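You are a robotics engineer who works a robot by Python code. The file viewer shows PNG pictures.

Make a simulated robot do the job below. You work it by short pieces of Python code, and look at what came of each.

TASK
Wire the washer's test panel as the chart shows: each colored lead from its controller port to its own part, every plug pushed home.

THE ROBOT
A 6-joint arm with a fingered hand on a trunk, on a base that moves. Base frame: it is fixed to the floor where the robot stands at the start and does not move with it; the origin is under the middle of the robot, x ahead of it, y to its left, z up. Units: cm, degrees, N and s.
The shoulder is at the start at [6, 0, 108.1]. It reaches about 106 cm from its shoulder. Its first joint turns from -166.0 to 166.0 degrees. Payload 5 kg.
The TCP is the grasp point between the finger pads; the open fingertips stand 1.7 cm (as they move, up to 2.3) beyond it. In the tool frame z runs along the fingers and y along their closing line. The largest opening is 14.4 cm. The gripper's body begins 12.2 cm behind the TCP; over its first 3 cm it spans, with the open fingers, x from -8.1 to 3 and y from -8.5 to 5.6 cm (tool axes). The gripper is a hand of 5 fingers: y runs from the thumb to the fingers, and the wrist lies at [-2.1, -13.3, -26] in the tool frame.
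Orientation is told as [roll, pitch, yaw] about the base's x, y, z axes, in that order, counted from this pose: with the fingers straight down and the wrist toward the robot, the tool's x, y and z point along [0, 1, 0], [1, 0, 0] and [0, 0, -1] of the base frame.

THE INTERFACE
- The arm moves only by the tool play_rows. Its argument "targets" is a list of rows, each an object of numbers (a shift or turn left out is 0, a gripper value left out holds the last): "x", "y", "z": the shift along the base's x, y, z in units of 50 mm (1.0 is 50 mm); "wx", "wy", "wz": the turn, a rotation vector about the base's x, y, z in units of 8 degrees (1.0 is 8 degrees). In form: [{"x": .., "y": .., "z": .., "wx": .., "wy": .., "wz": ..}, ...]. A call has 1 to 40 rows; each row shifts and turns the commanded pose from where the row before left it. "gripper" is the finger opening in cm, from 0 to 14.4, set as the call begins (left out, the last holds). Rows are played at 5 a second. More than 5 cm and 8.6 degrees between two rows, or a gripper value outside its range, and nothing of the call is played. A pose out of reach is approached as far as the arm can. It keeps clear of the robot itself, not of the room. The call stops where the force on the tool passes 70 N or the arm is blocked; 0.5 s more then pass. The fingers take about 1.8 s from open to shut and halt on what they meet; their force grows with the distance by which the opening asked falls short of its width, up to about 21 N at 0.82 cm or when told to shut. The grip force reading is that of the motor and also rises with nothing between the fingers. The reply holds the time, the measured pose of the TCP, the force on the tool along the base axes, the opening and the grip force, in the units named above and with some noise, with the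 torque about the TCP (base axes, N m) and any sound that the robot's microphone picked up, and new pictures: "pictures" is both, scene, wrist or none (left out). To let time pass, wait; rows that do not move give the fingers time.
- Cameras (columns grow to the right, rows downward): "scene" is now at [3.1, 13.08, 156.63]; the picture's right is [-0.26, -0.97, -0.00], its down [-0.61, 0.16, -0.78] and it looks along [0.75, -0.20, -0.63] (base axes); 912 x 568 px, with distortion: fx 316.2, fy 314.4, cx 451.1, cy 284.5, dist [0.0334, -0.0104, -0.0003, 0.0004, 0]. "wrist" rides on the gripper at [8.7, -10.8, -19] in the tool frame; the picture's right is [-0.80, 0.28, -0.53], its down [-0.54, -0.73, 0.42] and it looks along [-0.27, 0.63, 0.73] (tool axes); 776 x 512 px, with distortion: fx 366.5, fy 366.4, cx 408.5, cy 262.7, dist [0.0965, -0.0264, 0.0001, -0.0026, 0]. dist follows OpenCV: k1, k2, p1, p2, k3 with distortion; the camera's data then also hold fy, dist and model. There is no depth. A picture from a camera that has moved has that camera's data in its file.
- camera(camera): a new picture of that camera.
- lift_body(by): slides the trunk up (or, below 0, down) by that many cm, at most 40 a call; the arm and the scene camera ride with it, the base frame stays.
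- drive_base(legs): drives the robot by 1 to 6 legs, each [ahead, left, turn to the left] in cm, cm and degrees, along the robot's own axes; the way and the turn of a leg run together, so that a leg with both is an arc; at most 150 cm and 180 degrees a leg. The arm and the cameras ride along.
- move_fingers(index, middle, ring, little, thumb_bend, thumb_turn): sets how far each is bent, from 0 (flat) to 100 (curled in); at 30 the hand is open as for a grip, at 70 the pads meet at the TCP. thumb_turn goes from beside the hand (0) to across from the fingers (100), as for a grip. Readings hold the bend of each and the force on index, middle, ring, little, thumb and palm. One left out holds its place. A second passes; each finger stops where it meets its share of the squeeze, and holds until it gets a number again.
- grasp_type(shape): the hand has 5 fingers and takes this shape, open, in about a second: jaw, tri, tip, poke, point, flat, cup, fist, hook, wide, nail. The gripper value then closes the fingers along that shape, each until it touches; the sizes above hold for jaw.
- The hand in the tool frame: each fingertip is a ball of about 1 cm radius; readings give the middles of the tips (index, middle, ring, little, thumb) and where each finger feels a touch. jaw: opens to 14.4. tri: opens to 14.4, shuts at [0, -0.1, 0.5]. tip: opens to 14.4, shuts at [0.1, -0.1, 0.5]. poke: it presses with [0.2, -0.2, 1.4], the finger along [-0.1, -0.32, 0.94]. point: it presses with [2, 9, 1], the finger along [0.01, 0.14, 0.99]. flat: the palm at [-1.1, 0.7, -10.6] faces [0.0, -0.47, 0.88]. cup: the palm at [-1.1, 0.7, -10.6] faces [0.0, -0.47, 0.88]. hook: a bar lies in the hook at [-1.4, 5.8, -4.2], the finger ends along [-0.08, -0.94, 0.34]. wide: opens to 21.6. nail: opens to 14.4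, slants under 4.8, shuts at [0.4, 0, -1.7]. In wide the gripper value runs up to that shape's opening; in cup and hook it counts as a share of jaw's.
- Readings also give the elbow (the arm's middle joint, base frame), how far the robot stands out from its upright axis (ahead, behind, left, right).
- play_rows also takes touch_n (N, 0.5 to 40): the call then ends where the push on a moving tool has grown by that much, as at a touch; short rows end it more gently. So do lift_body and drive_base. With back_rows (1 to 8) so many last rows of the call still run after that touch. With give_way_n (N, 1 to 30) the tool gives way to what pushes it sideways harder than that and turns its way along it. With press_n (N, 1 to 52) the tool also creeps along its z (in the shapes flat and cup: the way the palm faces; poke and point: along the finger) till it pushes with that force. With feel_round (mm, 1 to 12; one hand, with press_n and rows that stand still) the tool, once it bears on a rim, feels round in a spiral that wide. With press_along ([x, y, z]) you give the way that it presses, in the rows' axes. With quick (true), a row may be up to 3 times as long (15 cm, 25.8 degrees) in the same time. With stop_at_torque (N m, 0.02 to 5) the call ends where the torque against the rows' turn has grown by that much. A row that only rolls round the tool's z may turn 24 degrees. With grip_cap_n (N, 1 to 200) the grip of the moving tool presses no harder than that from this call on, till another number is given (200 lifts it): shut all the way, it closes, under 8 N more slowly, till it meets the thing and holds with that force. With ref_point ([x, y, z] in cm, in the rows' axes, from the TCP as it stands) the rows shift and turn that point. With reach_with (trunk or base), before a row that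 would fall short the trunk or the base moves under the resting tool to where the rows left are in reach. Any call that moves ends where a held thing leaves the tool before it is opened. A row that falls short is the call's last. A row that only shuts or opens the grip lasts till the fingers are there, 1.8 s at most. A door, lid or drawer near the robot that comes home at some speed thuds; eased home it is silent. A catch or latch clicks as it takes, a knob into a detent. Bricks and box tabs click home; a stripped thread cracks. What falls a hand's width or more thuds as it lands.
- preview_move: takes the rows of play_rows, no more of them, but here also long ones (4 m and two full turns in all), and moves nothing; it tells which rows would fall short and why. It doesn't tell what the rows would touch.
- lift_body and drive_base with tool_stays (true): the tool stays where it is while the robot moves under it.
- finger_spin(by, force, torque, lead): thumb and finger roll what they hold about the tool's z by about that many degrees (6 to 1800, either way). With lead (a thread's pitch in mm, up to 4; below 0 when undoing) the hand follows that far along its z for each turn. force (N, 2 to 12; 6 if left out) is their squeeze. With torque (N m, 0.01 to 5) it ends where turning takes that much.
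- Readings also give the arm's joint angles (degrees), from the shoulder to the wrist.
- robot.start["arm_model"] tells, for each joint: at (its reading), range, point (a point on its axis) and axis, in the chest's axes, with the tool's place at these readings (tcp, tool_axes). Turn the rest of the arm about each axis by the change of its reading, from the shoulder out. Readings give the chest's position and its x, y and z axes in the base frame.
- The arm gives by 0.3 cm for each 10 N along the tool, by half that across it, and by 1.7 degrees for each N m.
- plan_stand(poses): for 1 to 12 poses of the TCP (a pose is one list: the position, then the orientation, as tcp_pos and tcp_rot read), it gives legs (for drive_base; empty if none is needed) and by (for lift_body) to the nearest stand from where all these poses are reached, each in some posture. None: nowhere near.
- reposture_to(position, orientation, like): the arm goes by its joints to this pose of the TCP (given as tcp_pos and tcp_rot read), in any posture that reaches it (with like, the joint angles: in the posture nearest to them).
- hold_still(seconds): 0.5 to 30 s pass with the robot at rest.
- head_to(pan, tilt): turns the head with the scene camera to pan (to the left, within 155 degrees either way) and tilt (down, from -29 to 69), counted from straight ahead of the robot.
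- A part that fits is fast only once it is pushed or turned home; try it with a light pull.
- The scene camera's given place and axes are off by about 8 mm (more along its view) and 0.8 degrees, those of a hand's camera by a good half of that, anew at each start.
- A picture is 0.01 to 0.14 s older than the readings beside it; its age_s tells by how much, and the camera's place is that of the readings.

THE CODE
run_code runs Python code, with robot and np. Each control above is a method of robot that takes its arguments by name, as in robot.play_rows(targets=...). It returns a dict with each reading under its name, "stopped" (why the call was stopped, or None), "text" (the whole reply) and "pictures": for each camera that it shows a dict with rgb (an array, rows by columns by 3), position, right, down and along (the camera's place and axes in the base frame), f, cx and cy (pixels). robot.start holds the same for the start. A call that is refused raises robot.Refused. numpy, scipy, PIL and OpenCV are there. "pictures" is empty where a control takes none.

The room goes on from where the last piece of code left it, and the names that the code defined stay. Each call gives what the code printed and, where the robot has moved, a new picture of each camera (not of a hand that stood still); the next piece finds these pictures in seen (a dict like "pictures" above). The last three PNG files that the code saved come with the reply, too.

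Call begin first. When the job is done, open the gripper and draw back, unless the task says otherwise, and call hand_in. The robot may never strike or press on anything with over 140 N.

Request:
begin()

```text
The code runs in /workdir/runs/start0.
time_s: 0.0
tcp_pos: [34.33, -37.16, 131.76]
tcp_rot: [-0.1, 0.0, 0.0]
contact_force: [-0.1, 0.5, 0.2]
moment: [0.0, -0.02, 0.02]
width: 14.36
grasp_force: 0.0
shape: jaw
bend: [30.0, 30.0, 30.0, 30.0, 30.0, 97.0]
finger forces: [0.1, 0.0, 0.0, 0.0, 0.1, 0.1]
fingertips: [[0.88, 8.15, 0.51], [-1.69, 8.21, 0.53], [-3.93, 8.33, 0.01], [-6.03, 7.93, -2.51], [0.0, -8.32, 0.31]]
joint angles: [69.1, -1.1, 0.0, 76.3, -1.0, 109.2, -99.7]
elbow: [6.93, -2.89, 143.55]
trunk travel left (down, up): [-49.0, 10.0]
robot x, y, heading: [0.23, 0.19, 0.4]
stands out: [45.1, 31.9, 31.9, 45.9]
chest position: [0.11, -0.1, 108.03]
chest axes: [[1.0, 0.0, -0.0001], [0.0, 1.0, 0.0005], [0.0001, -0.0005, 1.0]]
head pan, tilt: [-14.9, 38.8]
at 0 s; pictures: scene, wrist
```

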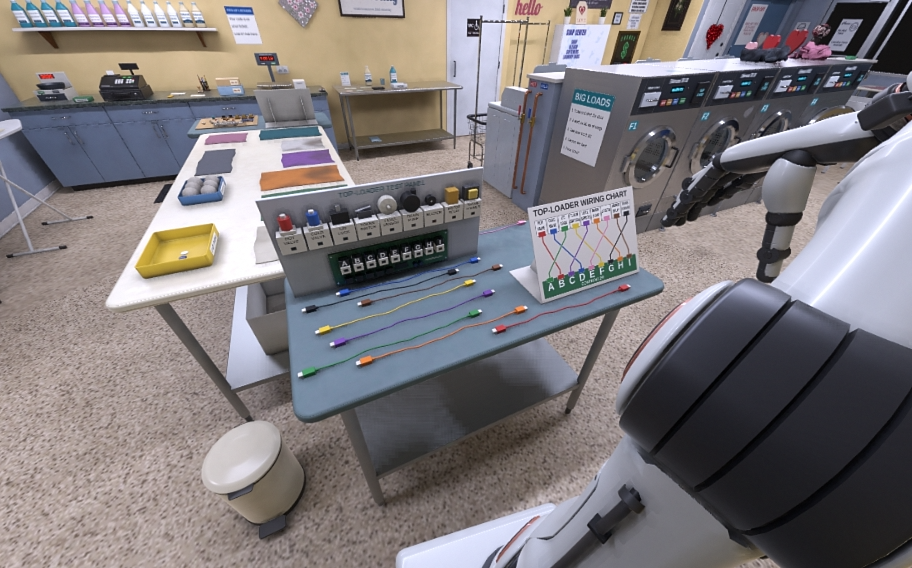

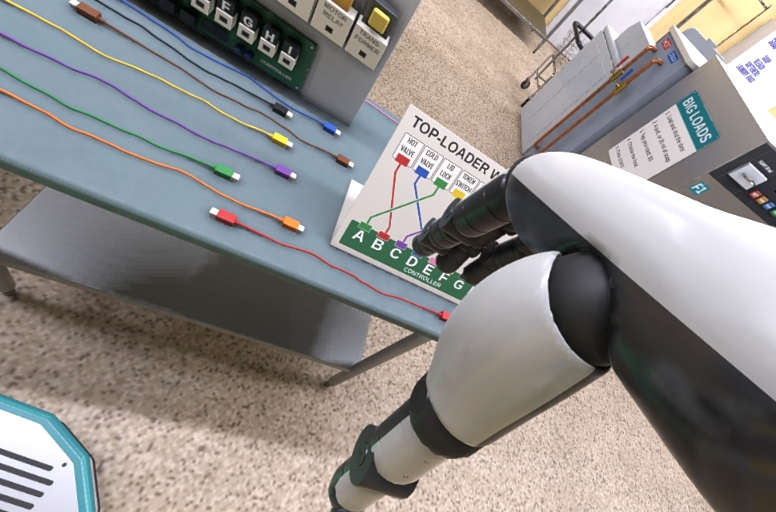

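```python
import cv2, time
from PIL import Image
print(robot.start.keys())
for k,v in robot.start.items():
    if k not in('pictures','text'): print(k,v)
for c,p in robot.start['pictures'].items():
    print(c,{k:v for k,v in p.items() if k!='rgb'})
def crop(img,x0,y0,x1,y1,s,name):
    im=Image.fromarray(img[y0:y1,x0:x1]).resize((int((x1-x0)*s),int((y1-y0)*s)),Image.BICUBIC); im.save(name)
S=robot.start['pictures']['scene']['rgb']
crop(S,240,150,680,420,3,'a.png')
crop(S,510,180,660,310,7,'b.png')
```

```text
dict_keys(['stopped', 'text', 'time_s', 'tcp_pos', 'tcp_rot', 'contact_force', 'moment', 'width', 'grasp_force', 'shape', 'bend', 'finger forces', 'fingertips', 'joint angles', 'elbow', 'trunk travel left (down, up)', 'robot x, y, heading', 'stands out', 'chest position', 'chest axes', 'head pan, tilt', 'pictures', 'arm_model'])
stopped None
time_s 0.0
tcp_pos [34.33, -37.16, 131.76]
tcp_rot [-0.1, 0.0, 0.0]
contact_force [-0.1, 0.5, 0.2]
moment [0.0, -0.02, 0.02]
width 14.36
grasp_force 0.0
shape jaw
bend [30.0, 30.0, 30.0, 30.0, 30.0, 97.0]
finger forces [0.1, 0.0, 0.0, 0.0, 0.1, 0.1]
fingertips [[0.88, 8.15, 0.51], [-1.69, 8.21, 0.53], [-3.93, 8.33, 0.01], [-6.03, 7.93, -2.51], [0.0, -8.32, 0.31]]
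joint angles [69.1, -1.1, 0.0, 76.3, -1.0, 109.2, -99.7]
elbow [6.93, -2.89, 143.55]
trunk travel left (down, up) [-49.0, 10.0]
robot x, y, heading [0.23, 0.19, 0.4]
stands out [45.1, 31.9, 31.9, 45.9]
chest position [0.11, -0.1, 108.03]
chest axes [[1.0, 0.0, -0.0001], [0.0, 1.0, 0.0005], [0.0001, -0.0005, 1.0]]
head pan, tilt [-14.9, 38.8]
arm_model {'at': [69.08, -1.12, 0.0, 76.26, -0.95, 109.24, -99.69], 'range': [[-164.0, 164.0], [-84.0, 118.0], [0.0, 0.0], [2.0, 147.0], [-164.0, 164.0], [-164.0, 164.0], [-172.0, 172.0]], 'point': [[5.99, 0.05, -17.14], [5.99, 0.06, 0.02], [5.91, 0.26, 10.63], [7.13, -2.94, 35.47], [11.31, -13.85, 42.63], [20.93, -39.03, 49.8], [25.15, -39.03, 44.21]], 'axis': [[0.0001, -0.0005, -1.0], [0.9341, 0.3571, -0.0001], [0.0, 0.0, 0.0], [0.9341, 0.3571, -0.0001], [0.3451, -0.9027, 0.257], [0.9827, -0.1458, 0.1146], [0.602, -0.0006, -0.7985]], 'slides': [False, False, False, False, False, False, False], 'tcp': [34.27, -36.92, 23.78], 'tool_axes': [[0.0002, 1.0, -0.0006], [1.0, -0.0002, 0.0003], [0.0003, -0.0006, -1.0]]}
scene {'position': array([  3.1 ,  13.08, 156.63]), 'right': array([-2.576e-01, -9.663e-01, -5.000e-04]), 'down': array([-0.6059,  0.1619, -0.7789]), 'along': array([ 0.7527, -0.2003, -0.6271]), 'f': 316.2, 'cx': 451.1, 'cy': 284.5, 'fy': 314.4, 'dist': array([ 0.0334, -0.0104, -0.0003,  0.0004,  0.    ]), 'model': 'radial', 'age_s': 0.032}
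wrist {'position': array([ 23.41, -28.28, 150.68]), 'right': array([ 0.2839, -0.7963,  0.5342]), 'down': array([-0.7257, -0.5426, -0.423 ]), 'along': array([ 0.6266, -0.2675, -0.732 ]), 'f': 366.5, 'cx': 408.5, 'cy': 262.7, 'fy': 366.4, 'dist': array([ 0.0965, -0.0264,  0.0001, -0.0026,  0.    ]), 'model': 'radial', 'age_s': 0.053}
at 0 s; pictures: a.png, b.png
```

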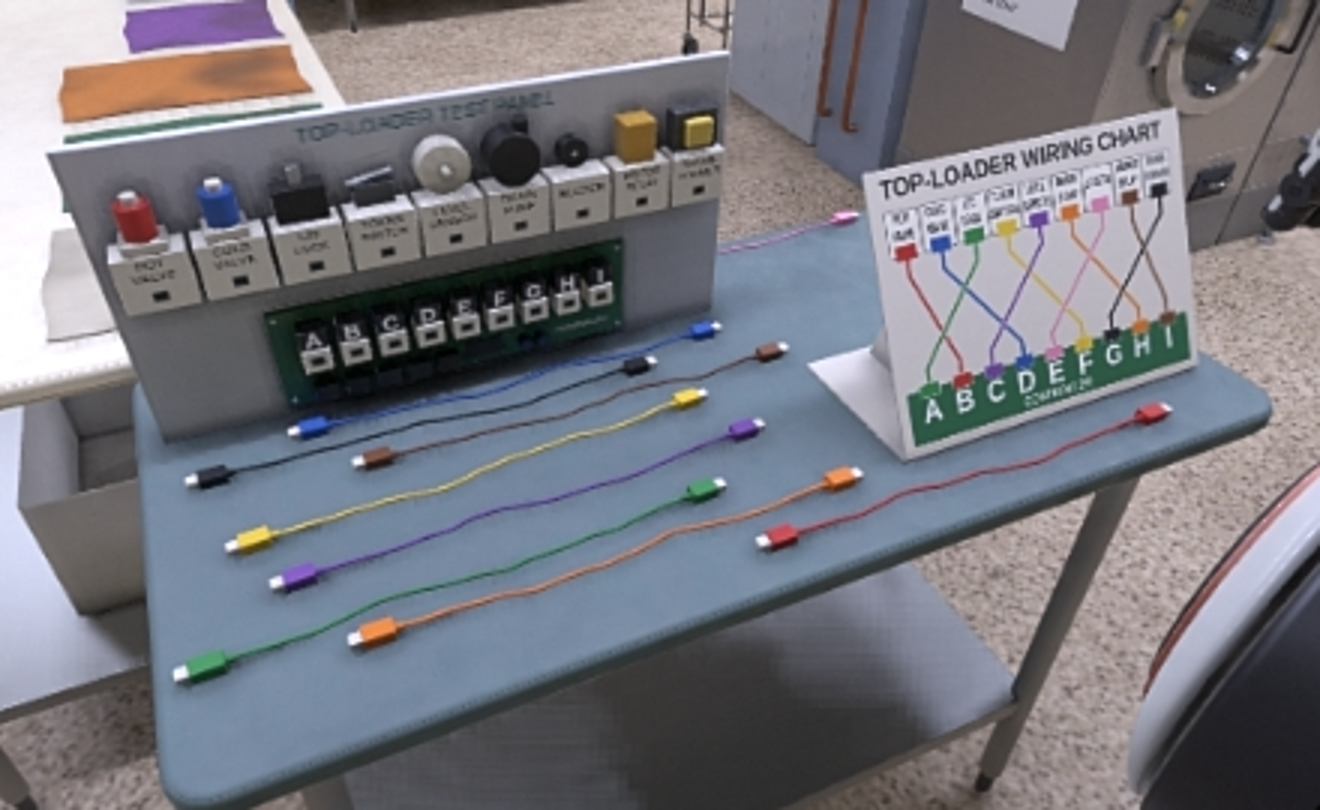

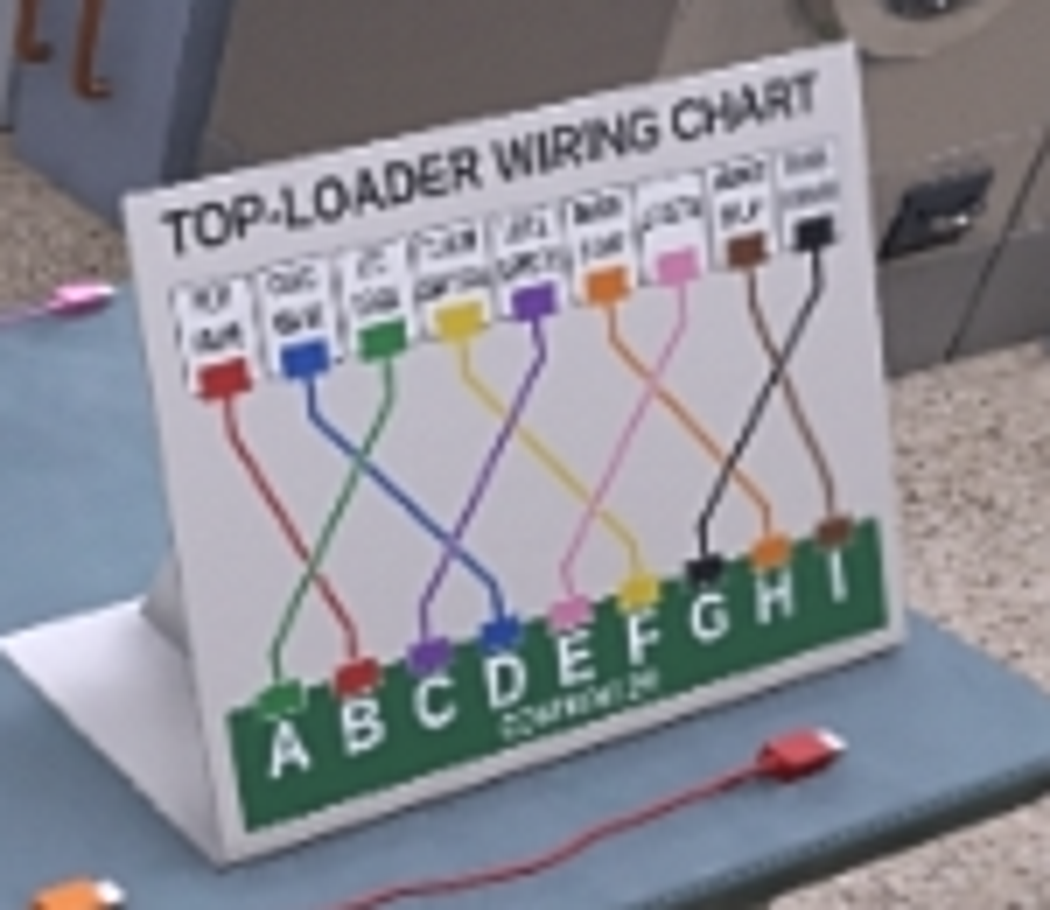

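```python
from scipy.spatial.transform import Rotation as Rot
np.set_printoptions(precision=2,suppress=True,linewidth=160)
def Kof(p): return np.array([[p['f'],0,p['cx']],[0,p['fy'],p['cy']],[0,0,1.]])
def Rc(p):
    M=np.array([p['right'],p['down'],p['along']]).T
    U,_,V=np.linalg.svd(M); return U@V
def ray(p,uv):
    n=cv2.undistortPointsIter(np.array([[uv]],float),Kof(p),np.array(p['dist'],float),None,None,(3,50,1e-9))[0,0]
    d=Rc(p)@np.array([n[0],n[1],1]); return np.array(p['position'],float),d/np.linalg.norm(d)
def proj(p,X):
    X=np.atleast_2d(np.array(X,float)); Xc=(X-p['position'])@Rc(p)
    return cv2.projectPoints(Xc,np.zeros(3),np.zeros(3),Kof(p),np.array(p['dist'],float))[0][:,0]
def tri(obs):
    A=np.zeros((3,3));b=np.zeros(3)
    for p,uv in obs:
        o,d=ray(p,uv);M=np.eye(3)-np.outer(d,d);A+=M;b+=M@o
    X=np.linalg.solve(A,b)
    return X,[float(np.linalg.norm(proj(p,X)[0]-uv).round(1)) for p,uv in obs]
def onz(p,uv,z):
    o,d=ray(p,uv);return o+d*(z-o[2])/d[2]
s0=robot.start['pictures']['scene'];w0=robot.start['pictures']['wrist']
def A(x,y): return (240+x/3-.33,150+y/3-.33)
for n,a,b in [('redL',A(778,537),(226,217)),('orR',A(840,478),(291,224)),('grR',A(702,490),(225,172)),('puR',A(744,430),(284,172)),('yeR',A(686,398),(280,139)),('brR',A(768,352),(343,160)),('blR',A(702,330),(329,128)),('bkR',A(637,366),(281,109)),('brL',A(375,459),(88,12)),('panelBR',A(711,311),(350,124)),('I',A(601,292),(288,59)),('9',A(699,190),(367,58)),('chartBL',A(905,460),(331,243)),('chartTL',A(864,175),(411,104))]:
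    print(n,*tri([(s0,a),(w0,b)]))
```

```text
redL [ 60.64 -16.37  89.6 ] [0.9, 1.5]
orR [ 66.54 -25.45  89.87] [0.9, 1.5]
grR [ 68.48 -11.28  89.83] [0.8, 1.4]
puR [ 76.31 -18.61  89.91] [1.0, 1.7]
yeR [ 82.85 -14.05  90.31] [1.0, 1.7]
brR [ 89.25 -26.37  90.1 ] [1.2, 1.9]
blR [ 94.78 -19.87  90.66] [0.7, 1.2]
bkR [ 90.13 -10.27  90.45] [1.2, 2.1]
brL [81.06 20.28 90.32] [0.4, 0.8]
panelBR [100.9  -22.96  89.77] [2.3, 3.7]
I [94.33 -7.14 98.63] [1.1, 2.0]
9 [ 97.8  -19.69 108.16] [1.1, 2.0]
chartBL [ 68.32 -33.72  89.06] [1.4, 2.2]
chartTL [ 81.48 -30.95 116.17] [1.8, 3.4]
at 0 s; pictures: none, as the robot has not moved
```

```python
zt=89.3
for n,uv in [('FL',(297,419)),('FR',(664,287)),('Ledge',(287,310)),('frontmid',(500,348)),('panelBL',A(165,440)),('panelBR',A(711,311)),('pinkR',A(845,217)),('chartBL',A(905,460)),('chartBR',A(1196,367)),('chartBack',A(808,364))]:
    print(n,onz(s0,uv,zt))
for n,uv in [('A',A(316,361)),('I',A(601,292))]: print(n,onz(s0,uv,98.6))
for n,uv in [('1',A(161,296)),('9',A(699,190))]: print(n,onz(s0,uv,108.2))
for n,uv in [('bkL',A(208,477)),('blL',A(311,427)),('yeL',A(252,540)),('puL',A(297,579)),('grL',A(205,665)),('orL',A(377,632)),('redR',A(1152,412))]: print(n,onz(s0,uv,90))
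for sh in ['tip','nail']:
    r=robot.grasp_type(shape=sh); print(sh,r['fingertips'],r['bend'],r['width'])
    for g in [4,2,0]:
        r=robot.play_rows(targets=[{'gripper':g}]); print(g,r['fingertips'],r['bend'],r['width'])
r=robot.play_rows(targets=[{'gripper':2}])
print(r['text'])
r=robot.head_to(pan=-58,tilt=20)
```

```text
FL [46.78 36.59 89.3 ]
FR [ 64.38 -76.27  89.3 ]
Ledge [84.78 43.38 89.3 ]
frontmid [ 53.83 -14.12  89.3 ]
panelBL [91.01 41.87 89.3 ]
panelBR [100.04 -22.96  89.3 ]
pinkR [119.23 -50.46  89.3 ]
chartBL [ 67.51 -33.51  89.3 ]
chartBR [ 73.67 -74.07  89.3 ]
chartBack [ 86.05 -30.45  89.3 ]
A [88.17 24.41 98.6 ]
I [93.68 -7.09 98.6 ]
1 [ 88.56  36.46 108.2 ]
9 [ 96.93 -19.48 108.2 ]
bkL [82.83 36.74 90.  ]
blL [88.34 26.68 90.  ]
yeL [72.53 32.05 90.  ]
puL [66.43 27.92 90.  ]
grL [58.78 35.12 90.  ]
orL [58.48 21.24 90.  ]
redR [ 67.1  -62.78  90.  ]
tip [[0.06, 7.57, 0.54], [-1.24, -0.54, -6.03], [-3.6, -0.94, -7.48], [-5.24, -1.28, -7.91], [0.0, -8.32, 0.31]] [32.0, 90.0, 94.0, 92.0, 31.0, 97.0] 14.0
Traceback (most recent call last):
  File "code3", line 11, in <module>
    r=robot.play_rows(targets=[{'gripper':g}]); print(g,r['fingertips'],r['bend'],r['width'])
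Refused: a row must be an object with the names that the interface gives
at 1 s; pictures: scene, wrist
```

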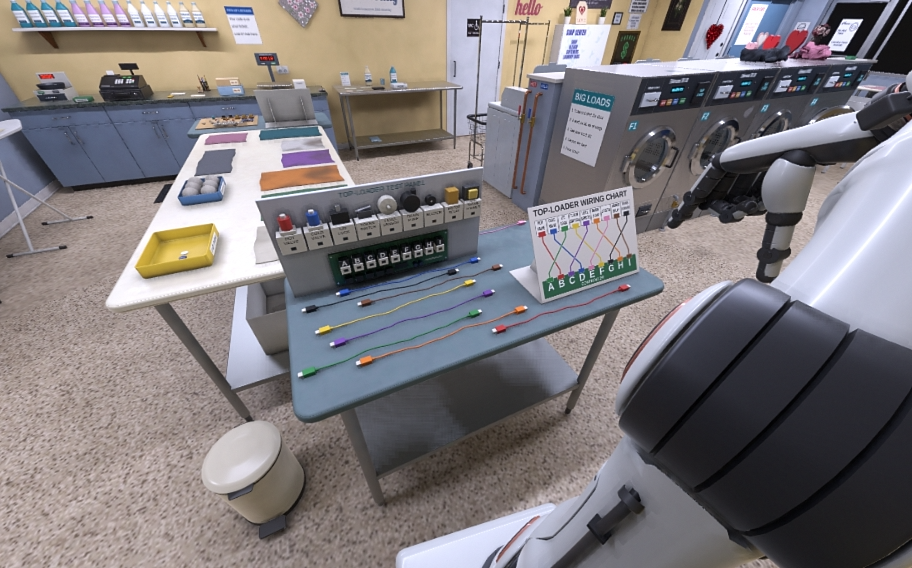

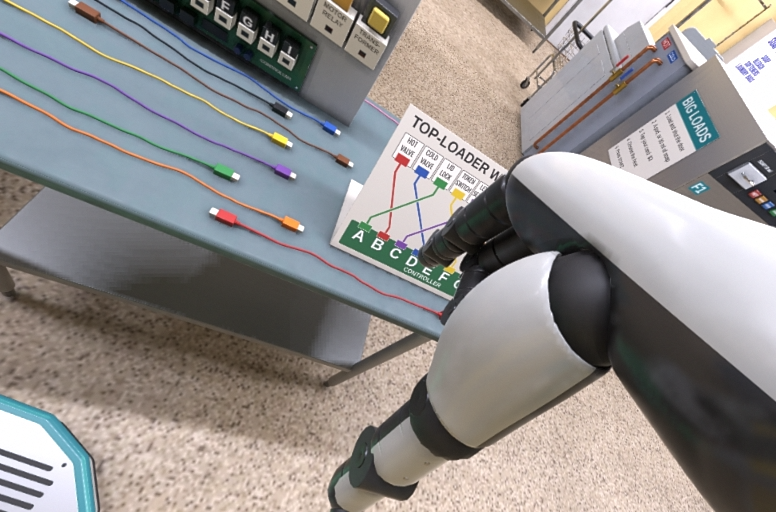

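```python
for sh in ['nail','tip']:
    r=robot.grasp_type(shape=sh); print(sh,r['fingertips'],r['bend'],r['width'])
    for g in [4,3,2,0]:
        r=robot.play_rows(targets=[{}],gripper=g); print(g,r['fingertips'],r['bend'],r['width'])
r=robot.play_rows(targets=[{}],gripper=2)
print(r['text'])
r=robot.head_to(pan=-58,tilt=20)
```

```text
nail [[0.06, 7.57, 0.54], [-1.24, -0.47, -6.63], [-3.52, -0.95, -7.94], [-5.15, -1.35, -8.53], [0.0, -8.32, 0.31]] [32.0, 93.0, 95.0, 95.0, 32.0, 97.0] 14.0
4 [[0.26, 3.02, -1.59], [-1.27, -0.57, -6.63], [-3.49, -1.02, -7.79], [-5.12, -1.13, -8.69], [0.3, -3.1, -1.64]] [70.0, 93.0, 95.0, 96.0, 48.0, 100.0] 3.91
3 [[0.32, 2.55, -1.58], [-1.24, -0.5, -6.68], [-3.47, -0.99, -7.9], [-5.18, -1.14, -8.81], [0.26, -2.66, -1.74]] [71.0, 93.0, 95.0, 96.0, 48.0, 100.0] 2.92
2 [[0.44, 1.88, -1.62], [-1.16, -0.57, -6.75], [-3.47, -0.99, -7.9], [-5.18, -1.14, -8.81], [0.25, -2.08, -2.0]] [73.0, 93.0, 95.0, 96.0, 50.0, 100.0] 1.95
0 [[0.58, 0.8, -1.49], [-1.16, -0.57, -6.75], [-3.47, -0.99, -7.9], [-5.18, -1.14, -8.81], [0.32, -1.01, -1.8]] [75.0, 93.0, 95.0, 96.0, 57.0, 100.0] 0.0
tip [[0.04, 7.65, 0.5], [-1.22, -0.47, -6.85], [-3.47, -0.99, -7.9], [-5.18, -1.14, -8.81], [-0.06, -7.96, 0.46]] [33.0, 93.0, 95.0, 96.0, 28.0, 98.0] 13.4
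4 [[-0.03, 2.88, 0.52], [-1.21, -0.47, -6.66], [-3.48, -1.0, -7.86], [-5.18, -1.08, -8.62], [-0.01, -3.09, 0.35]] [59.0, 93.0, 95.0, 96.0, 59.0, 100.0] 3.94
3 [[0.09, 2.41, 0.53], [-1.26, -0.62, -6.75], [-3.61, -1.06, -7.94], [-5.07, -1.1, -8.79], [-0.05, -2.57, 0.41]] [62.0, 93.0, 95.0, 96.0, 62.0, 100.0] 3.16
2 [[0.14, 1.83, 0.54], [-1.26, -0.62, -6.75], [-3.61, -1.06, -7.94], [-5.15, -1.15, -8.81], [0.01, -1.89, 0.39]] [65.0, 93.0, 95.0, 96.0, 65.0, 100.0] 1.9
0 [[0.2, 0.65, 0.6], [-1.16, -0.5, -6.93], [-3.49, -1.01, -8.09], [-5.19, -1.1, -9.08], [0.03, -0.86, 0.36]] [69.0, 94.0, 96.0, 97.0, 70.0, 100.0] 0.0
time_s: 16.6
tcp_pos: [34.16, -37.0, 131.73]
tcp_rot: [0.0, 0.0, 0.0]
contact_force: [0.2, -0.1, 0.9]
mean force: [0.13, -0.23, 0.05]
moment: [0.0, -0.01, 0.01]
width: 2.06
grasp_force: 0.1
shape: tip
bend: [64.0, 93.0, 95.0, 96.0, 65.0, 100.0]
finger forces: [0.0, 0.0, 0.0, 0.0, 0.0, 0.1]
fingertips: [[0.12, 1.99, 0.66], [-1.17, -0.51, -6.71], [-3.44, -0.96, -7.76], [-5.13, -1.21, -8.74], [-0.08, -2.09, 0.43]]
joint angles: [69.1, -1.2, 0.0, 76.3, -1.0, 109.3, -99.7]
elbow: [7.12, -2.84, 143.59]
joints allow a turn about the tool's z of: [150.0, -40.0]
trunk travel left (down, up): [-49.0, 10.0]
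robot x, y, heading: [0.23, 0.19, 0.4]
stands out: [40.3, 31.9, 31.9, 45.9]
chest position: [0.11, -0.1, 108.03]
chest axes: [[1.0, 0.0, -0.0001], [0.0, 1.0, 0.0005], [0.0001, -0.0005, 1.0]]
head pan, tilt: [-14.9, 38.8]
at 18 s; pictures: scene, wrist
```

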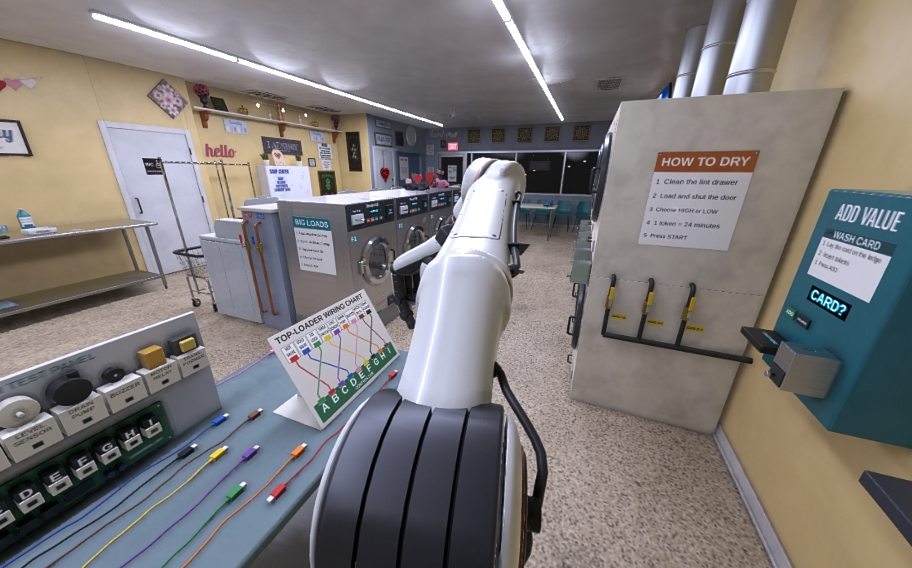

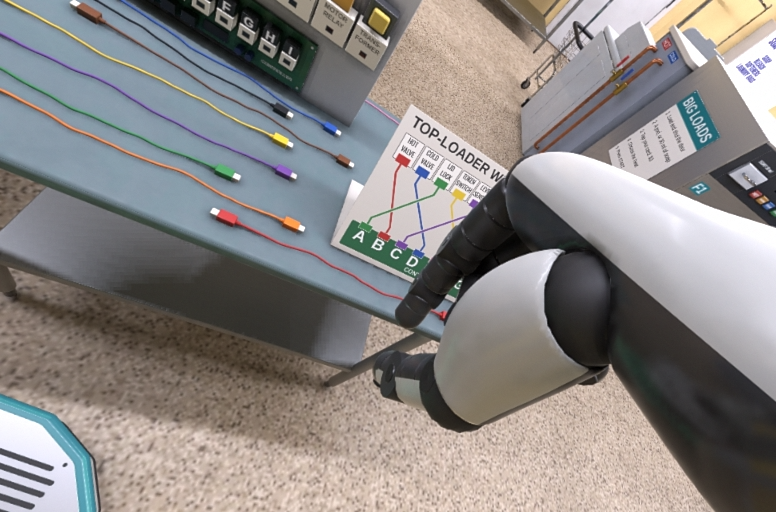

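```python
from scipy.optimize import least_squares
R0=np.array([[0,1,0],[1,0,0],[0,0,-1.]]).T
def rpy2R(rpy): return Rot.from_euler('xyz',rpy,degrees=True).as_matrix()@R0
def R2rpy(R): return Rot.from_matrix(R@R0.T).as_euler('xyz',degrees=True)
def Rz(a): return Rot.from_euler('z',a,degrees=True).as_matrix()
def Ry(a): return Rot.from_euler('y',a,degrees=True).as_matrix()
def Rx(a): return Rot.from_euler('x',a,degrees=True).as_matrix()
Rg0=np.array([[1,0,0],[0,-1,0],[0,0,-1.]]).T
def Rg(head,tilt,roll=0):
    # plug tip heading (deg), fingers tilted toward the tip by tilt
    return Rz(head)@Rx(roll)@Ry(-tilt)@Rg0
AM=robot.start['arm_model']; JI=[0,1,3,4,5,6]
def fk(q,allpts=False):
    R=np.eye(3);t=np.zeros(3);pts=[]
    for k,j in enumerate(JI):
        a=np.array(AM['axis'][j]);a=a/np.linalg.norm(a);p=np.array(AM['point'][j])
        pts.append(R@p+t)
        Rj=Rot.from_rotvec(a*np.radians(q[k]-AM['at'][j])).as_matrix()
        t=R@(p-Rj@p)+t;R=R@Rj
    P=R@np.array(AM['tcp'])+t;RR=R@np.array(AM['tool_axes']).T
    return (P,RR,pts) if allpts else (P,RR)
lo=np.array([AM['range'][j][0] for j in JI]);hi=np.array([AM['range'][j][1] for j in JI])
def chest(r): return np.array(r['chest position']),np.array(r['chest axes']).T
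def ik(P,R,q0,ch):
    c,C=ch;Pc=C.T@(np.array(P)-c);Rcc=C.T@R
    def f(q):
        p,r=fk(q);return np.r_[p-Pc,Rot.from_matrix(r@Rcc.T).as_rotvec()*30]
    s=least_squares(f,np.clip(q0,lo+.1,hi-.1),bounds=(lo,hi),max_nfev=60)
    return s.x,np.linalg.norm(s.fun)
def ikall(P,R,ch,n=25):
    rng=np.random.default_rng(0);out=[]
    for i in range(n):
        q,e=ik(P,R,rng.uniform(lo,hi)*np.array([.4,.6,1,1,1,1]),ch)
        if e<.05 and not any(np.abs(q-o).max()<2 for o in out): out.append(q)
    return out
def q6(r): return np.array(r['joint angles'])[JI]
def q7(q): return [float(x) for x in np.insert(q,2,0)]
last=r
print(fk(q6(r)),chest(r))
for P,R in [([85,10,99],Rg(8.5,45)),([85,35,108],Rg(8.5,45)),([92,-19,108],Rg(8.5,45)),([70,30,91],Rg(98.5,45)),([70,-15,91],Rg(-81.5,45)),([70,10,91],Rg(8.5,45))]:
    print(P,R2rpy(R))
    for q in ikall(P,R,chest(r)): print('   ',q)
```

```text
(array([ 34.23, -36.87,  23.81]), array([[ 0.,  1., -0.],
       [ 1., -0., -0.],
       [-0., -0., -1.]])) (array([  0.11,  -0.1 , 108.03]), array([[ 1.,  0.,  0.],
       [ 0.,  1., -0.],
       [-0.,  0.,  1.]]))
[85, 10, 99] [ 45.    0.  -81.5]
    [-19.51  35.89  86.26 -85.52  55.71 148.59]
    [-19.5   35.88  86.27 124.08 -55.71  -1.8 ]
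[85, 35, 108] [ 45.    0.  -81.5]
    [-38.34  56.92  37.39 151.47 -91.36  -7.93]
    [-38.34  56.95  37.34 -82.77  91.38 117.8 ]
[92, -19, 108] [ 45.    0.  -81.5]
    [  7.73  37.39  70.52 -62.25  36.93 116.13]
    [  7.73  37.38  70.53 136.7  -36.92 -44.91]
[70, 30, 91] [45.   0.   8.5]
    [ -8.88  34.49 102.07  84.97  39.78 -75.23]
    [ -8.88  34.48 102.09 -74.51 -39.78 125.29]
[70, -15, 91] [  45.     0.  -171.5]
    [ -5.16  68.44  40.35 -96.76 143.89 134.73]
[70, 10, 91] [ 45.    0.  -81.5]
    [-25.64  25.79 116.98 109.01 -56.05  26.87]
at 18 s; pictures: none, as the robot has not moved
```

```python
import pickle
LOG=[]
def upd(r):
    global last
    if 'tcp_pos' in r: last=r
    return r
def pose(r=None):
    r=r or last
    return np.array(r['tcp_pos'],float),rpy2R(r['tcp_rot'])
def brief(r=None):
    r=r or last
    print('t',r['time_s'],'P',r['tcp_pos'],'rot',r['tcp_rot'],'F',r.get('mean force',r['contact_force']),'w',r['width'],'gf',r['grasp_force'],'q',r['joint angles'],'stop',r['stopped'], {k:v for k,v in r.items() if 'sound' in k or 'heard' in k})
def row(d=(0,0,0),w=(0,0,0)):
    return dict(x=float(d[0]/5),y=float(d[1]/5),z=float(d[2]/5),wx=float(w[0]/8),wy=float(w[1]/8),wz=float(w[2]/8))
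def seg(P0,R0_,P1,R1,step=3.0,astep=6.0):
    d=np.array(P1,float)-P0;w=Rot.from_matrix(R1@R0_.T).as_rotvec(degrees=True)
    n=int(max(1,np.ceil(np.linalg.norm(d)/step),np.ceil(np.linalg.norm(w)/astep)))
    return [row(d/n,w/n) for i in range(n)]
def rows_for(wps,step=3.0,astep=6.0):
    P,R=pose();rows=[]
    for P1,R1 in wps:
        P1=P if P1 is None else np.array(P1,float);R1=R if R1 is None else R1
        rows+=seg(P,R,P1,R1,step,astep);P,R=P1,R1
    return rows
def play(rows,**kw):
    for i in range(0,len(rows),40):
        r=upd(robot.play_rows(targets=rows[i:i+40],**kw))
        if r['stopped']: print('STOP:',r['stopped']);break
    return r
def path(wps,step=3.0,astep=6.0,**kw): return play(rows_for(wps,step,astep),**kw)
def move(P=None,R=None,step=3.0,astep=6.0,**kw): return path([(P,R)],step,astep,**kw)
def rel(d,step=3.0,**kw):
    d=np.array(d,float);n=int(max(1,np.ceil(np.linalg.norm(d)/step)));return play([row(d/n)]*n,**kw)
def simpath(wps,q=None,r=None,verbose=True):
    r=r or last
    q=q6(r) if q is None else q;ch=chest(r)
    c,C=ch;p,rr=fk(q);P=C@p+c;R=C@rr;worst=0;mj=0
    for P1,R1 in wps:
        P1=P if P1 is None else np.array(P1,float);R1=R if R1 is None else R1
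        d=P1-P;w=Rot.from_matrix(R1@R.T).as_rotvec()
        n=int(max(1,np.linalg.norm(d)/4,np.degrees(np.linalg.norm(w))/6))
        for i in range(1,n+1):
            q2,e=ik(P+d*i/n,Rot.from_rotvec(w*i/n).as_matrix()@R,q,ch);worst=max(worst,e);mj=max(mj,np.abs(q2-q).max());q=q2
        P,R=P1,R1
        if verbose: print('  sim',P,q,'err %.2f maxjump %.0f'%(worst,mj))
    return q,worst,mj
def cam(c):
    return robot.camera(camera=c)['pictures'][c]
wps=[([55,0,130],Rg(50,20)),([66,10,115],Rg(8.5,45))]
simpath(wps)
print(robot.preview_move(targets=rows_for(wps))['text'])
```

```text
sim [ 55.   0. 130.] [ -0.47 -19.35  99.32 -31.76  70.97  29.8 ] err 0.00 maxjump 15
  sim [ 66.  10. 115.] [-27.93  -0.3  112.03 -81.    69.09 136.28] err 0.00 maxjump 15
every row is in reach
fingertips at the last pose, as now bent (base frame): [[66.9, 8.1, 114.6], [60.5, 9.7, 118.9], [58.1, 9.9, 118.0], [56.1, 9.8, 117.5], [66.1, 12.2, 114.7]]
at 18 s; pictures: scene, wrist
```

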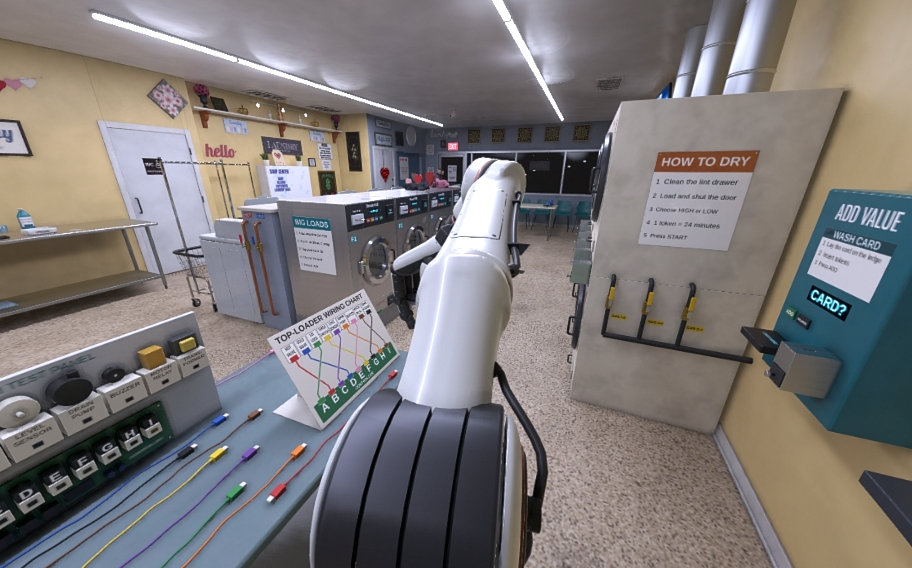

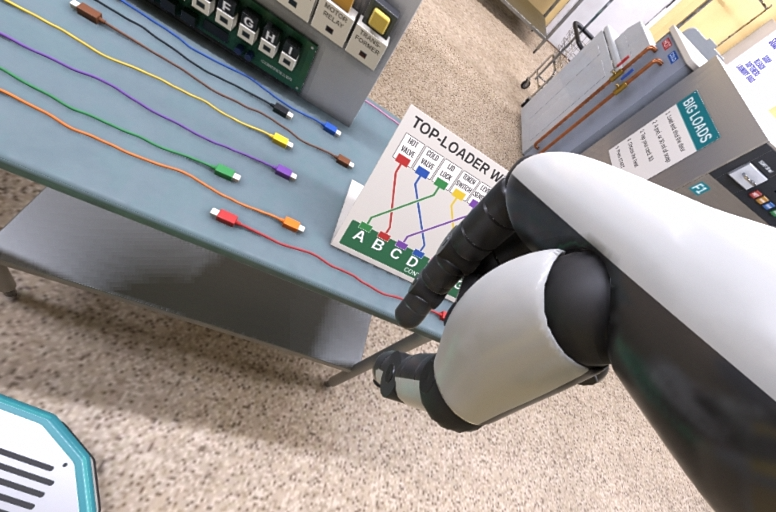

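```python
r=path(wps);brief()
r=robot.head_to(pan=0,tilt=38)
```

```text
t 24.1 P [66.24, 10.03, 114.99] rot [45.2, -0.1, -81.4] F [0.4, -0.3, -0.6] w 2.09 gf 0.1 q [-27.7, -0.3, 0.0, 112.1, -81.1, 68.6, 136.6] stop None {}
at 26 s; pictures: scene, wrist
```

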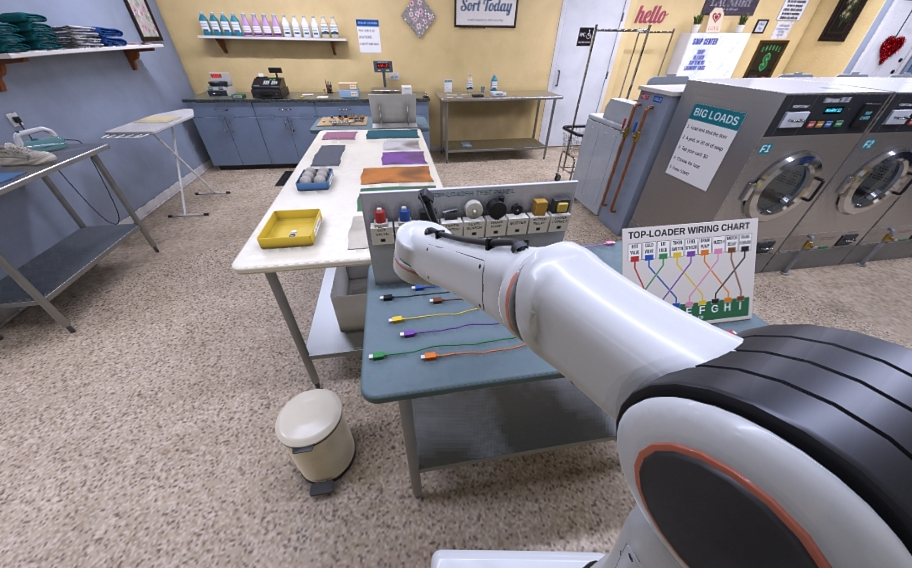

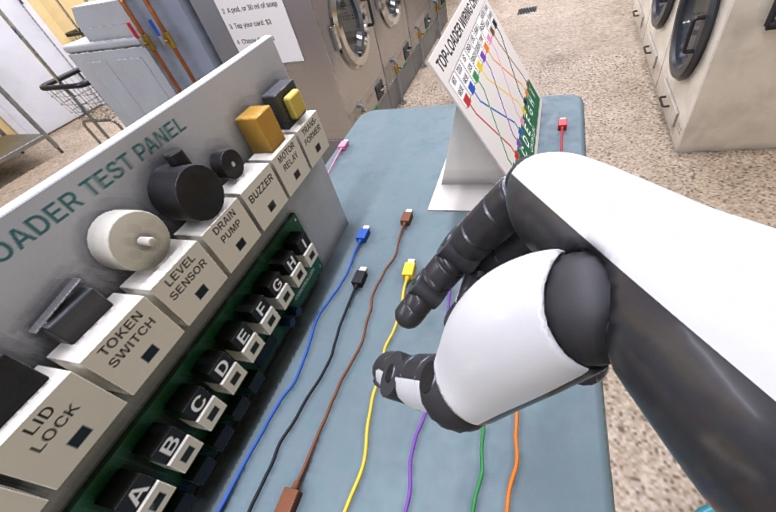

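```python
VIEWS=[]
def avgpose(n=4):
    Ps=[];Rs=[]
    for i in range(n):
        r=robot.hold_still(seconds=0.5) if False else robot.camera(camera='wrist')
        if 'tcp_pos' not in r: return None
        P,R=pose(r);Ps.append(P);Rs.append(R)
    return np.array(Ps),Rot.from_matrix(Rs)
r=robot.camera(camera='wrist');print(r.keys());print(r['text'])
for i in range(5):
    r=robot.camera(camera='wrist');print(r['pictures']['wrist']['position'],r.get('tcp_pos'),r['pictures']['wrist']['along']*100)
wps=[([72,22,106],Rg(45,65))]
simpath(wps)
r=path(wps);brief()
```

```text
dict_keys(['stopped', 'text', 'taken', 'pictures'])
taken
[ 57.34  19.64 134.42] None [ 42.19 -57.04 -70.47]
[ 57.34  19.64 134.42] None [ 42.19 -57.04 -70.47]
[ 57.34  19.64 134.42] None [ 42.19 -57.04 -70.47]
[ 57.34  19.64 134.42] None [ 42.19 -57.04 -70.47]
[ 57.34  19.64 134.42] None [ 42.19 -57.04 -70.47]
  sim [ 72.  22. 106.] [ -21.6     7.42  116.53 -101.44   20.12  172.  ] err 6.63 maxjump 13
t 27.1 P [69.45, 16.88, 110.05] rot [55.8, 1.5, -60.5] F [-1.0, 0.8, 0.2] w 2.09 gf 0.0 q [-24.3, 1.5, 0.0, 123.2, -102.3, 36.9, 171.8] stop None {}
at 27 s; pictures: scene, wrist
```

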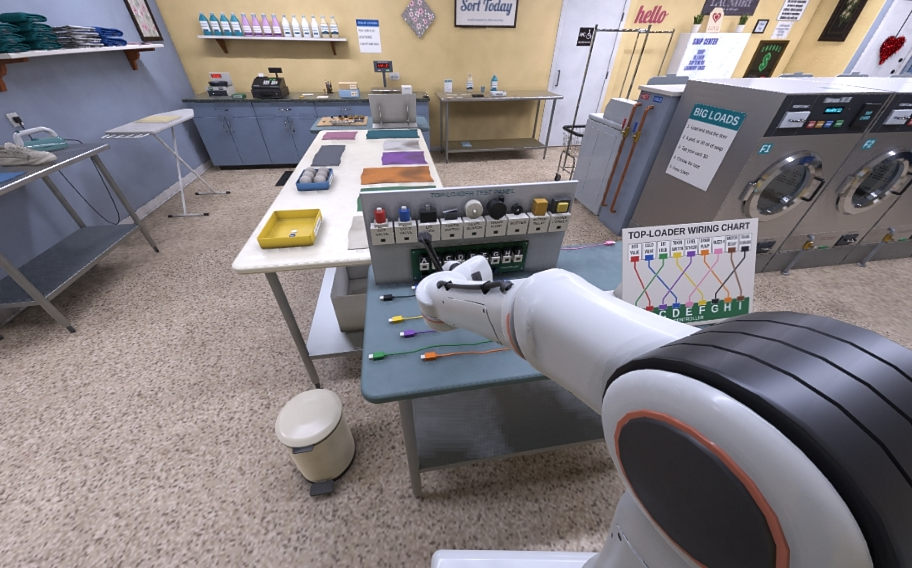

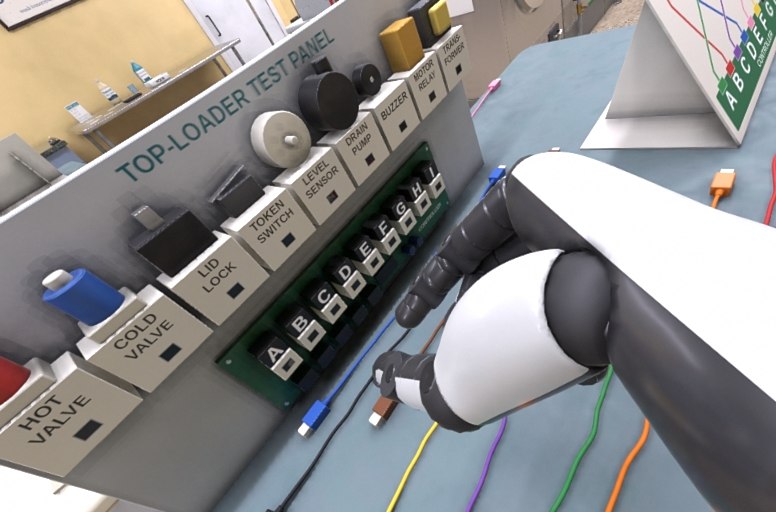

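```python
for i in range(6):
    r=upd(robot.hold_still(seconds=0.5));p=cam('wrist');P,R=pose()
    print(P,r['tcp_rot'],p['position'],R.T@(p['position']-P),p['along']*100,r['joint angles'])
VIEWS.append(p)
ch=chest(last)
for P,R in [([86,24,99],Rg(8.5,45)),([91,-7,99],Rg(8.5,45)),([86,36,108],Rg(8.5,45)),([94,-19,108],Rg(8.5,45)),([72,22,106],Rg(45,65)),([60,35,91],Rg(98.5,40)),([88,26,91],Rg(98.5,40)),([60,-16,91],Rg(98.5,40)),([70,-15,91],Rg(-40,40)),([70,10,91],Rg(150,40))]:
    print(P,R2rpy(R))
    for q in ikall(P,R,ch): print('   ',q)
```

```text
[ 69.46  16.88 110.05] [55.8, 1.5, -60.5] [ 54.91  20.49 128.04] [  8.53 -10.77 -18.96] [ 69.86 -30.56 -64.71] [-24.3, 1.5, 0.0, 123.2, -102.2, 36.9, 171.8]
[ 69.47  16.88 110.05] [55.8, 1.5, -60.5] [ 54.92  20.5  128.03] [  8.53 -10.78 -18.95] [ 69.86 -30.56 -64.71] [-24.3, 1.5, 0.0, 123.1, -102.2, 36.9, 171.8]
[ 69.47  16.88 110.05] [55.8, 1.5, -60.5] [ 54.91  20.5  128.03] [  8.52 -10.79 -18.96] [ 69.86 -30.56 -64.7 ] [-24.3, 1.5, 0.0, 123.1, -102.2, 36.9, 171.8]
[ 69.47  16.88 110.05] [55.8, 1.5, -60.5] [ 54.91  20.5  128.03] [  8.52 -10.79 -18.96] [ 69.86 -30.56 -64.7 ] [-24.3, 1.5, 0.0, 123.1, -102.2, 36.9, 171.8]
[ 69.47  16.88 110.05] [55.8, 1.5, -60.5] [ 54.91  20.5  128.03] [  8.52 -10.79 -18.96] [ 69.86 -30.56 -64.71] [-24.3, 1.5, 0.0, 123.2, -102.2, 36.9, 171.8]
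[ 69.47  16.88 110.05] [55.8, 1.5, -60.5] [ 54.91  20.5  128.03] [  8.52 -10.79 -18.96] [ 69.86 -30.56 -64.7 ] [-24.3, 1.5, 0.0, 123.1, -102.2, 36.9, 171.8]
[86, 24, 99] [ 45.    0.  -81.5]
    [-30.36  46.99  67.34 -82.32  69.99 139.93]
    [-30.36  46.98  67.36 136.26 -69.98  -1.48]
[91, -7, 99] [ 45.    0.  -81.5]
    [ -2.84  39.88  79.54 -81.49  40.65 141.99]
    [ -2.84  39.88  79.55 119.49 -40.64 -17.02]
[86, 36, 108] [ 45.    0.  -81.5]
    [-38.36  63.21  25.98 153.96 -95.16 -10.58]
    [-38.36  63.26  25.89 -83.43  95.19 111.98]
[94, -19, 108] [ 45.    0.  -81.5]
    [  7.62  41.25  64.18 -59.74  38.79 112.16]
    [  7.63  41.24  64.2  140.23 -38.78 -47.86]
[72, 22, 106] [ 65.   0. -45.]
    [-19.68  10.75 125.56  37.36 -33.75  62.37]
    [ -19.67   10.75  125.56 -159.9    33.76 -134.88]
[60, 35, 91] [40.   0.   8.5]
    [-18.78  22.61 118.72 103.55  29.25 -85.6 ]
    [-18.79  22.6  118.73 -61.58 -29.24 109.27]
[88, 26, 91] [40.   0.   8.5]
    [ -4.63  59.78  53.84  46.78  46.81 -40.47]
    [  -4.63   59.76   53.88 -108.78  -46.79  163.94]
[60, -16, 91] [40.   0.   8.5]
    [ 39.8   35.63  97.13  39.63  76.37 -92.83]
    [ 39.8   35.61  97.15 -97.43 -76.36 130.12]
[70, -15, 91] [  40.    0. -130.]
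    [ -6.75  38.54  91.96 -80.52  83.69 156.99]
    [ -6.75  38.53  91.97 147.73 -83.69  25.24]
[70, 10, 91] [40.  0. 60.]
    [  8.4   65.66  43.07  11.39 113.26 -99.12]
    [   8.41   65.64   43.11  -94.2  -113.25  155.28]
at 30 s; pictures: scene, wrist
```

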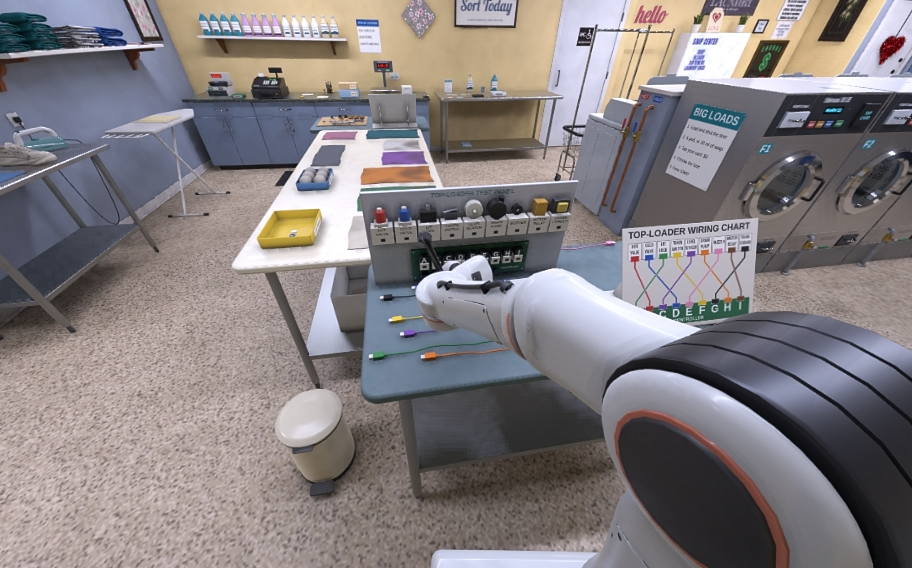

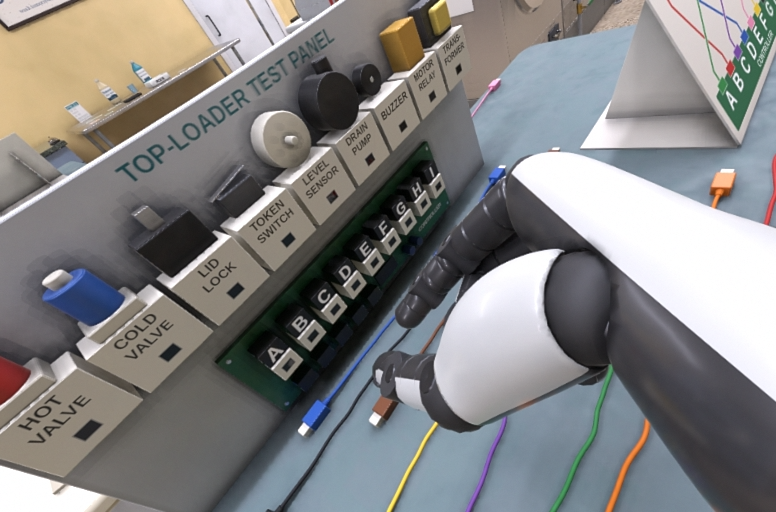

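```python
r=move([62,10,125],Rg(15,45));brief()
qs=ikall([62,10,125],Rg(30,50),chest(last));print(qs)
qn=[q for q in qs if q[4]<0][0]
r=upd(robot.reposture_to(position=[62,10,125],orientation=list(R2rpy(Rg(30,50))),like=q7(qn)));brief()
```

```text
t 32.1 P [61.93, 10.34, 124.83] rot [45.3, 0.4, -75.1] F [0.0, 0.7, 0.1] w 2.09 gf 0.1 q [-28.3, -12.0, 0.0, 110.0, -74.7, 71.4, 118.9] stop None {}
[array([-19.26, -20.11, 119.03, 141.33, -44.54, -42.89]), array([-19.27, -20.1 , 119.02, -61.83,  44.55, 113.97])]
t 38.9 P [62.01, 10.05, 125.01] rot [50.2, -0.3, -60.2] F [0.5, 0.1, -0.2] w 2.09 gf 0.0 q [-19.5, -20.2, 0.0, 119.2, 140.4, -44.7, -41.9] stop None {}
at 39 s; pictures: scene, wrist
```

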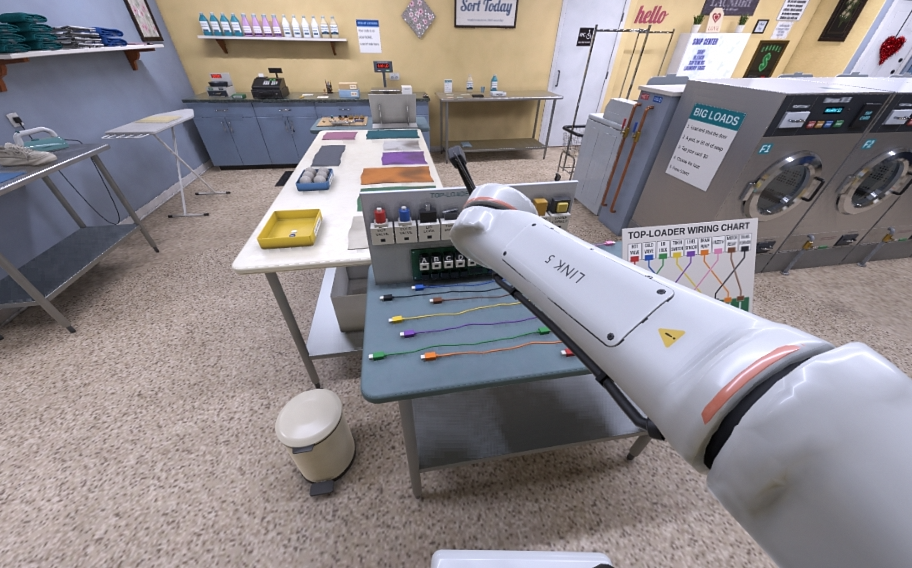

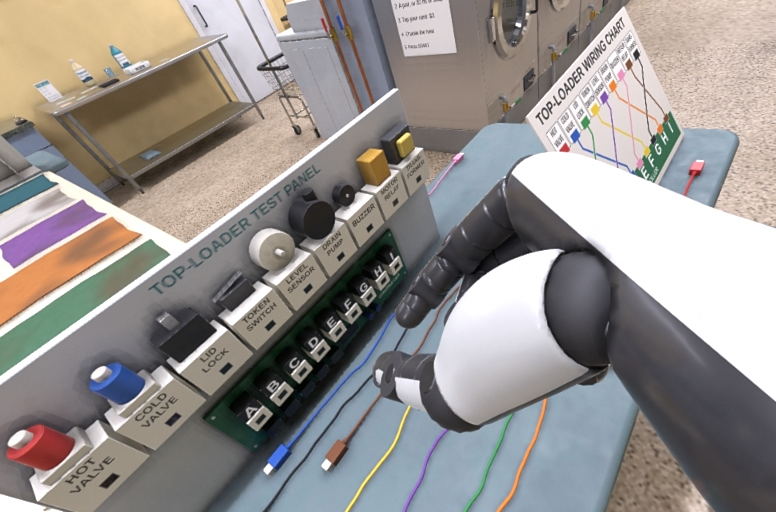

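```python
def snap(wait=0.5):
    r=upd(robot.hold_still(seconds=wait));p=cam('wrist');p['tcpP'],p['tcpR']=pose();p['q']=q6(r);p['ch']=chest(r);p['tips']=np.array(r['fingertips']);return p
def save(p,name,box=None,s=1):
    im=p['rgb'] if isinstance(p,dict) else p
    if box is None: box=(0,0,im.shape[1],im.shape[0])
    crop(im,*box,s,name)
VIEWS=[snap()]
poses=[([76,22,104],Rg(50,65)),([78,5,102],Rg(50,65)),([80,-10,104],Rg(45,60)),([79,10,100],Rg(20,50)),([76,30,106],Rg(15,50)),([77,12,108],Rg(80,60))]
q,e,j=simpath(poses)
if e<.1:
    for P,R in poses:
        move(P,R);brief();VIEWS.append(snap())
def mosaic(ps,name,cols=2):
    ims=[p['rgb'] if isinstance(p,dict) else p for p in ps]
    while len(ims)%cols: ims.append(np.zeros_like(ims[0]))
    Image.fromarray(np.vstack([np.hstack(ims[i:i+cols]) for i in range(0,len(ims),cols)])).save(name)
mosaic(VIEWS[1:5],'a.png');mosaic(VIEWS[5:7],'b.png')
```

```text
sim [ 76.  22. 104.] [-14.94  18.15 118.88  17.65 -31.96  75.68] err 0.00 maxjump 28
  sim [ 78.   5. 102.] [  6.5   21.38 117.8  -20.84 -37.58 104.68] err 0.00 maxjump 28
  sim [ 80. -10. 104.] [ 19.9   22.89 108.1  -48.38 -30.76 121.91] err 0.00 maxjump 28
  sim [ 79.  10. 100.] [-17.4   22.68 108.47  97.14 -40.66  12.6 ] err 0.00 maxjump 40
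  sim [ 76.  30. 106.] [-39.05  29.9   87.81 130.17 -69.17   8.06] err 0.00 maxjump 40
  sim [ 77.  12. 108.] [  9.5   24.4   99.27 -76.29 -50.53 149.33] err 0.00 maxjump 64
t 42.4 P [75.98, 22.24, 104.08] rot [64.5, 0.2, -39.8] F [-0.5, 0.7, -0.2] w 2.09 gf 0.0 q [-15.0, 17.8, 0.0, 118.7, 17.6, -30.8, 74.9] stop None {}
t 44.7 P [77.99, 4.82, 101.72] rot [65.1, 0.1, -39.8] F [0.4, 0.3, 0.1] w 2.09 gf 0.0 q [6.9, 21.6, 0.0, 117.9, -21.5, -38.2, 105.3] stop None {}
t 47.5 P [79.94, -10.03, 104.15] rot [60.2, -0.4, -45.0] F [-0.4, 0.2, -0.4] w 2.09 gf 0.1 q [20.0, 22.5, 0.0, 108.4, -47.7, -31.1, 121.3] stop None {}
t 50.8 P [78.99, 9.94, 100.34] rot [49.8, -0.1, -69.9] F [-0.4, 0.7, -0.2] w 2.1 gf 0.1 q [-17.4, 22.2, 0.0, 108.5, 97.8, -40.7, 11.5] stop None {}
t 53.4 P [76.17, 29.95, 105.57] rot [50.2, 0.1, -75.4] F [-0.1, -0.2, -0.1] w 2.1 gf 0.0 q [-39.1, 30.3, 0.0, 87.9, 129.9, -69.3, 9.1] stop None {}
t 58.2 P [76.93, 12.29, 108.16] rot [59.9, 0.0, -10.0] F [-0.8, 0.5, -0.7] w 2.1 gf 0.0 q [9.2, 23.8, 0.0, 99.7, -76.6, -50.0, 149.5] stop None {}
at 59 s; pictures: scene, wrist, a.png, b.png
```

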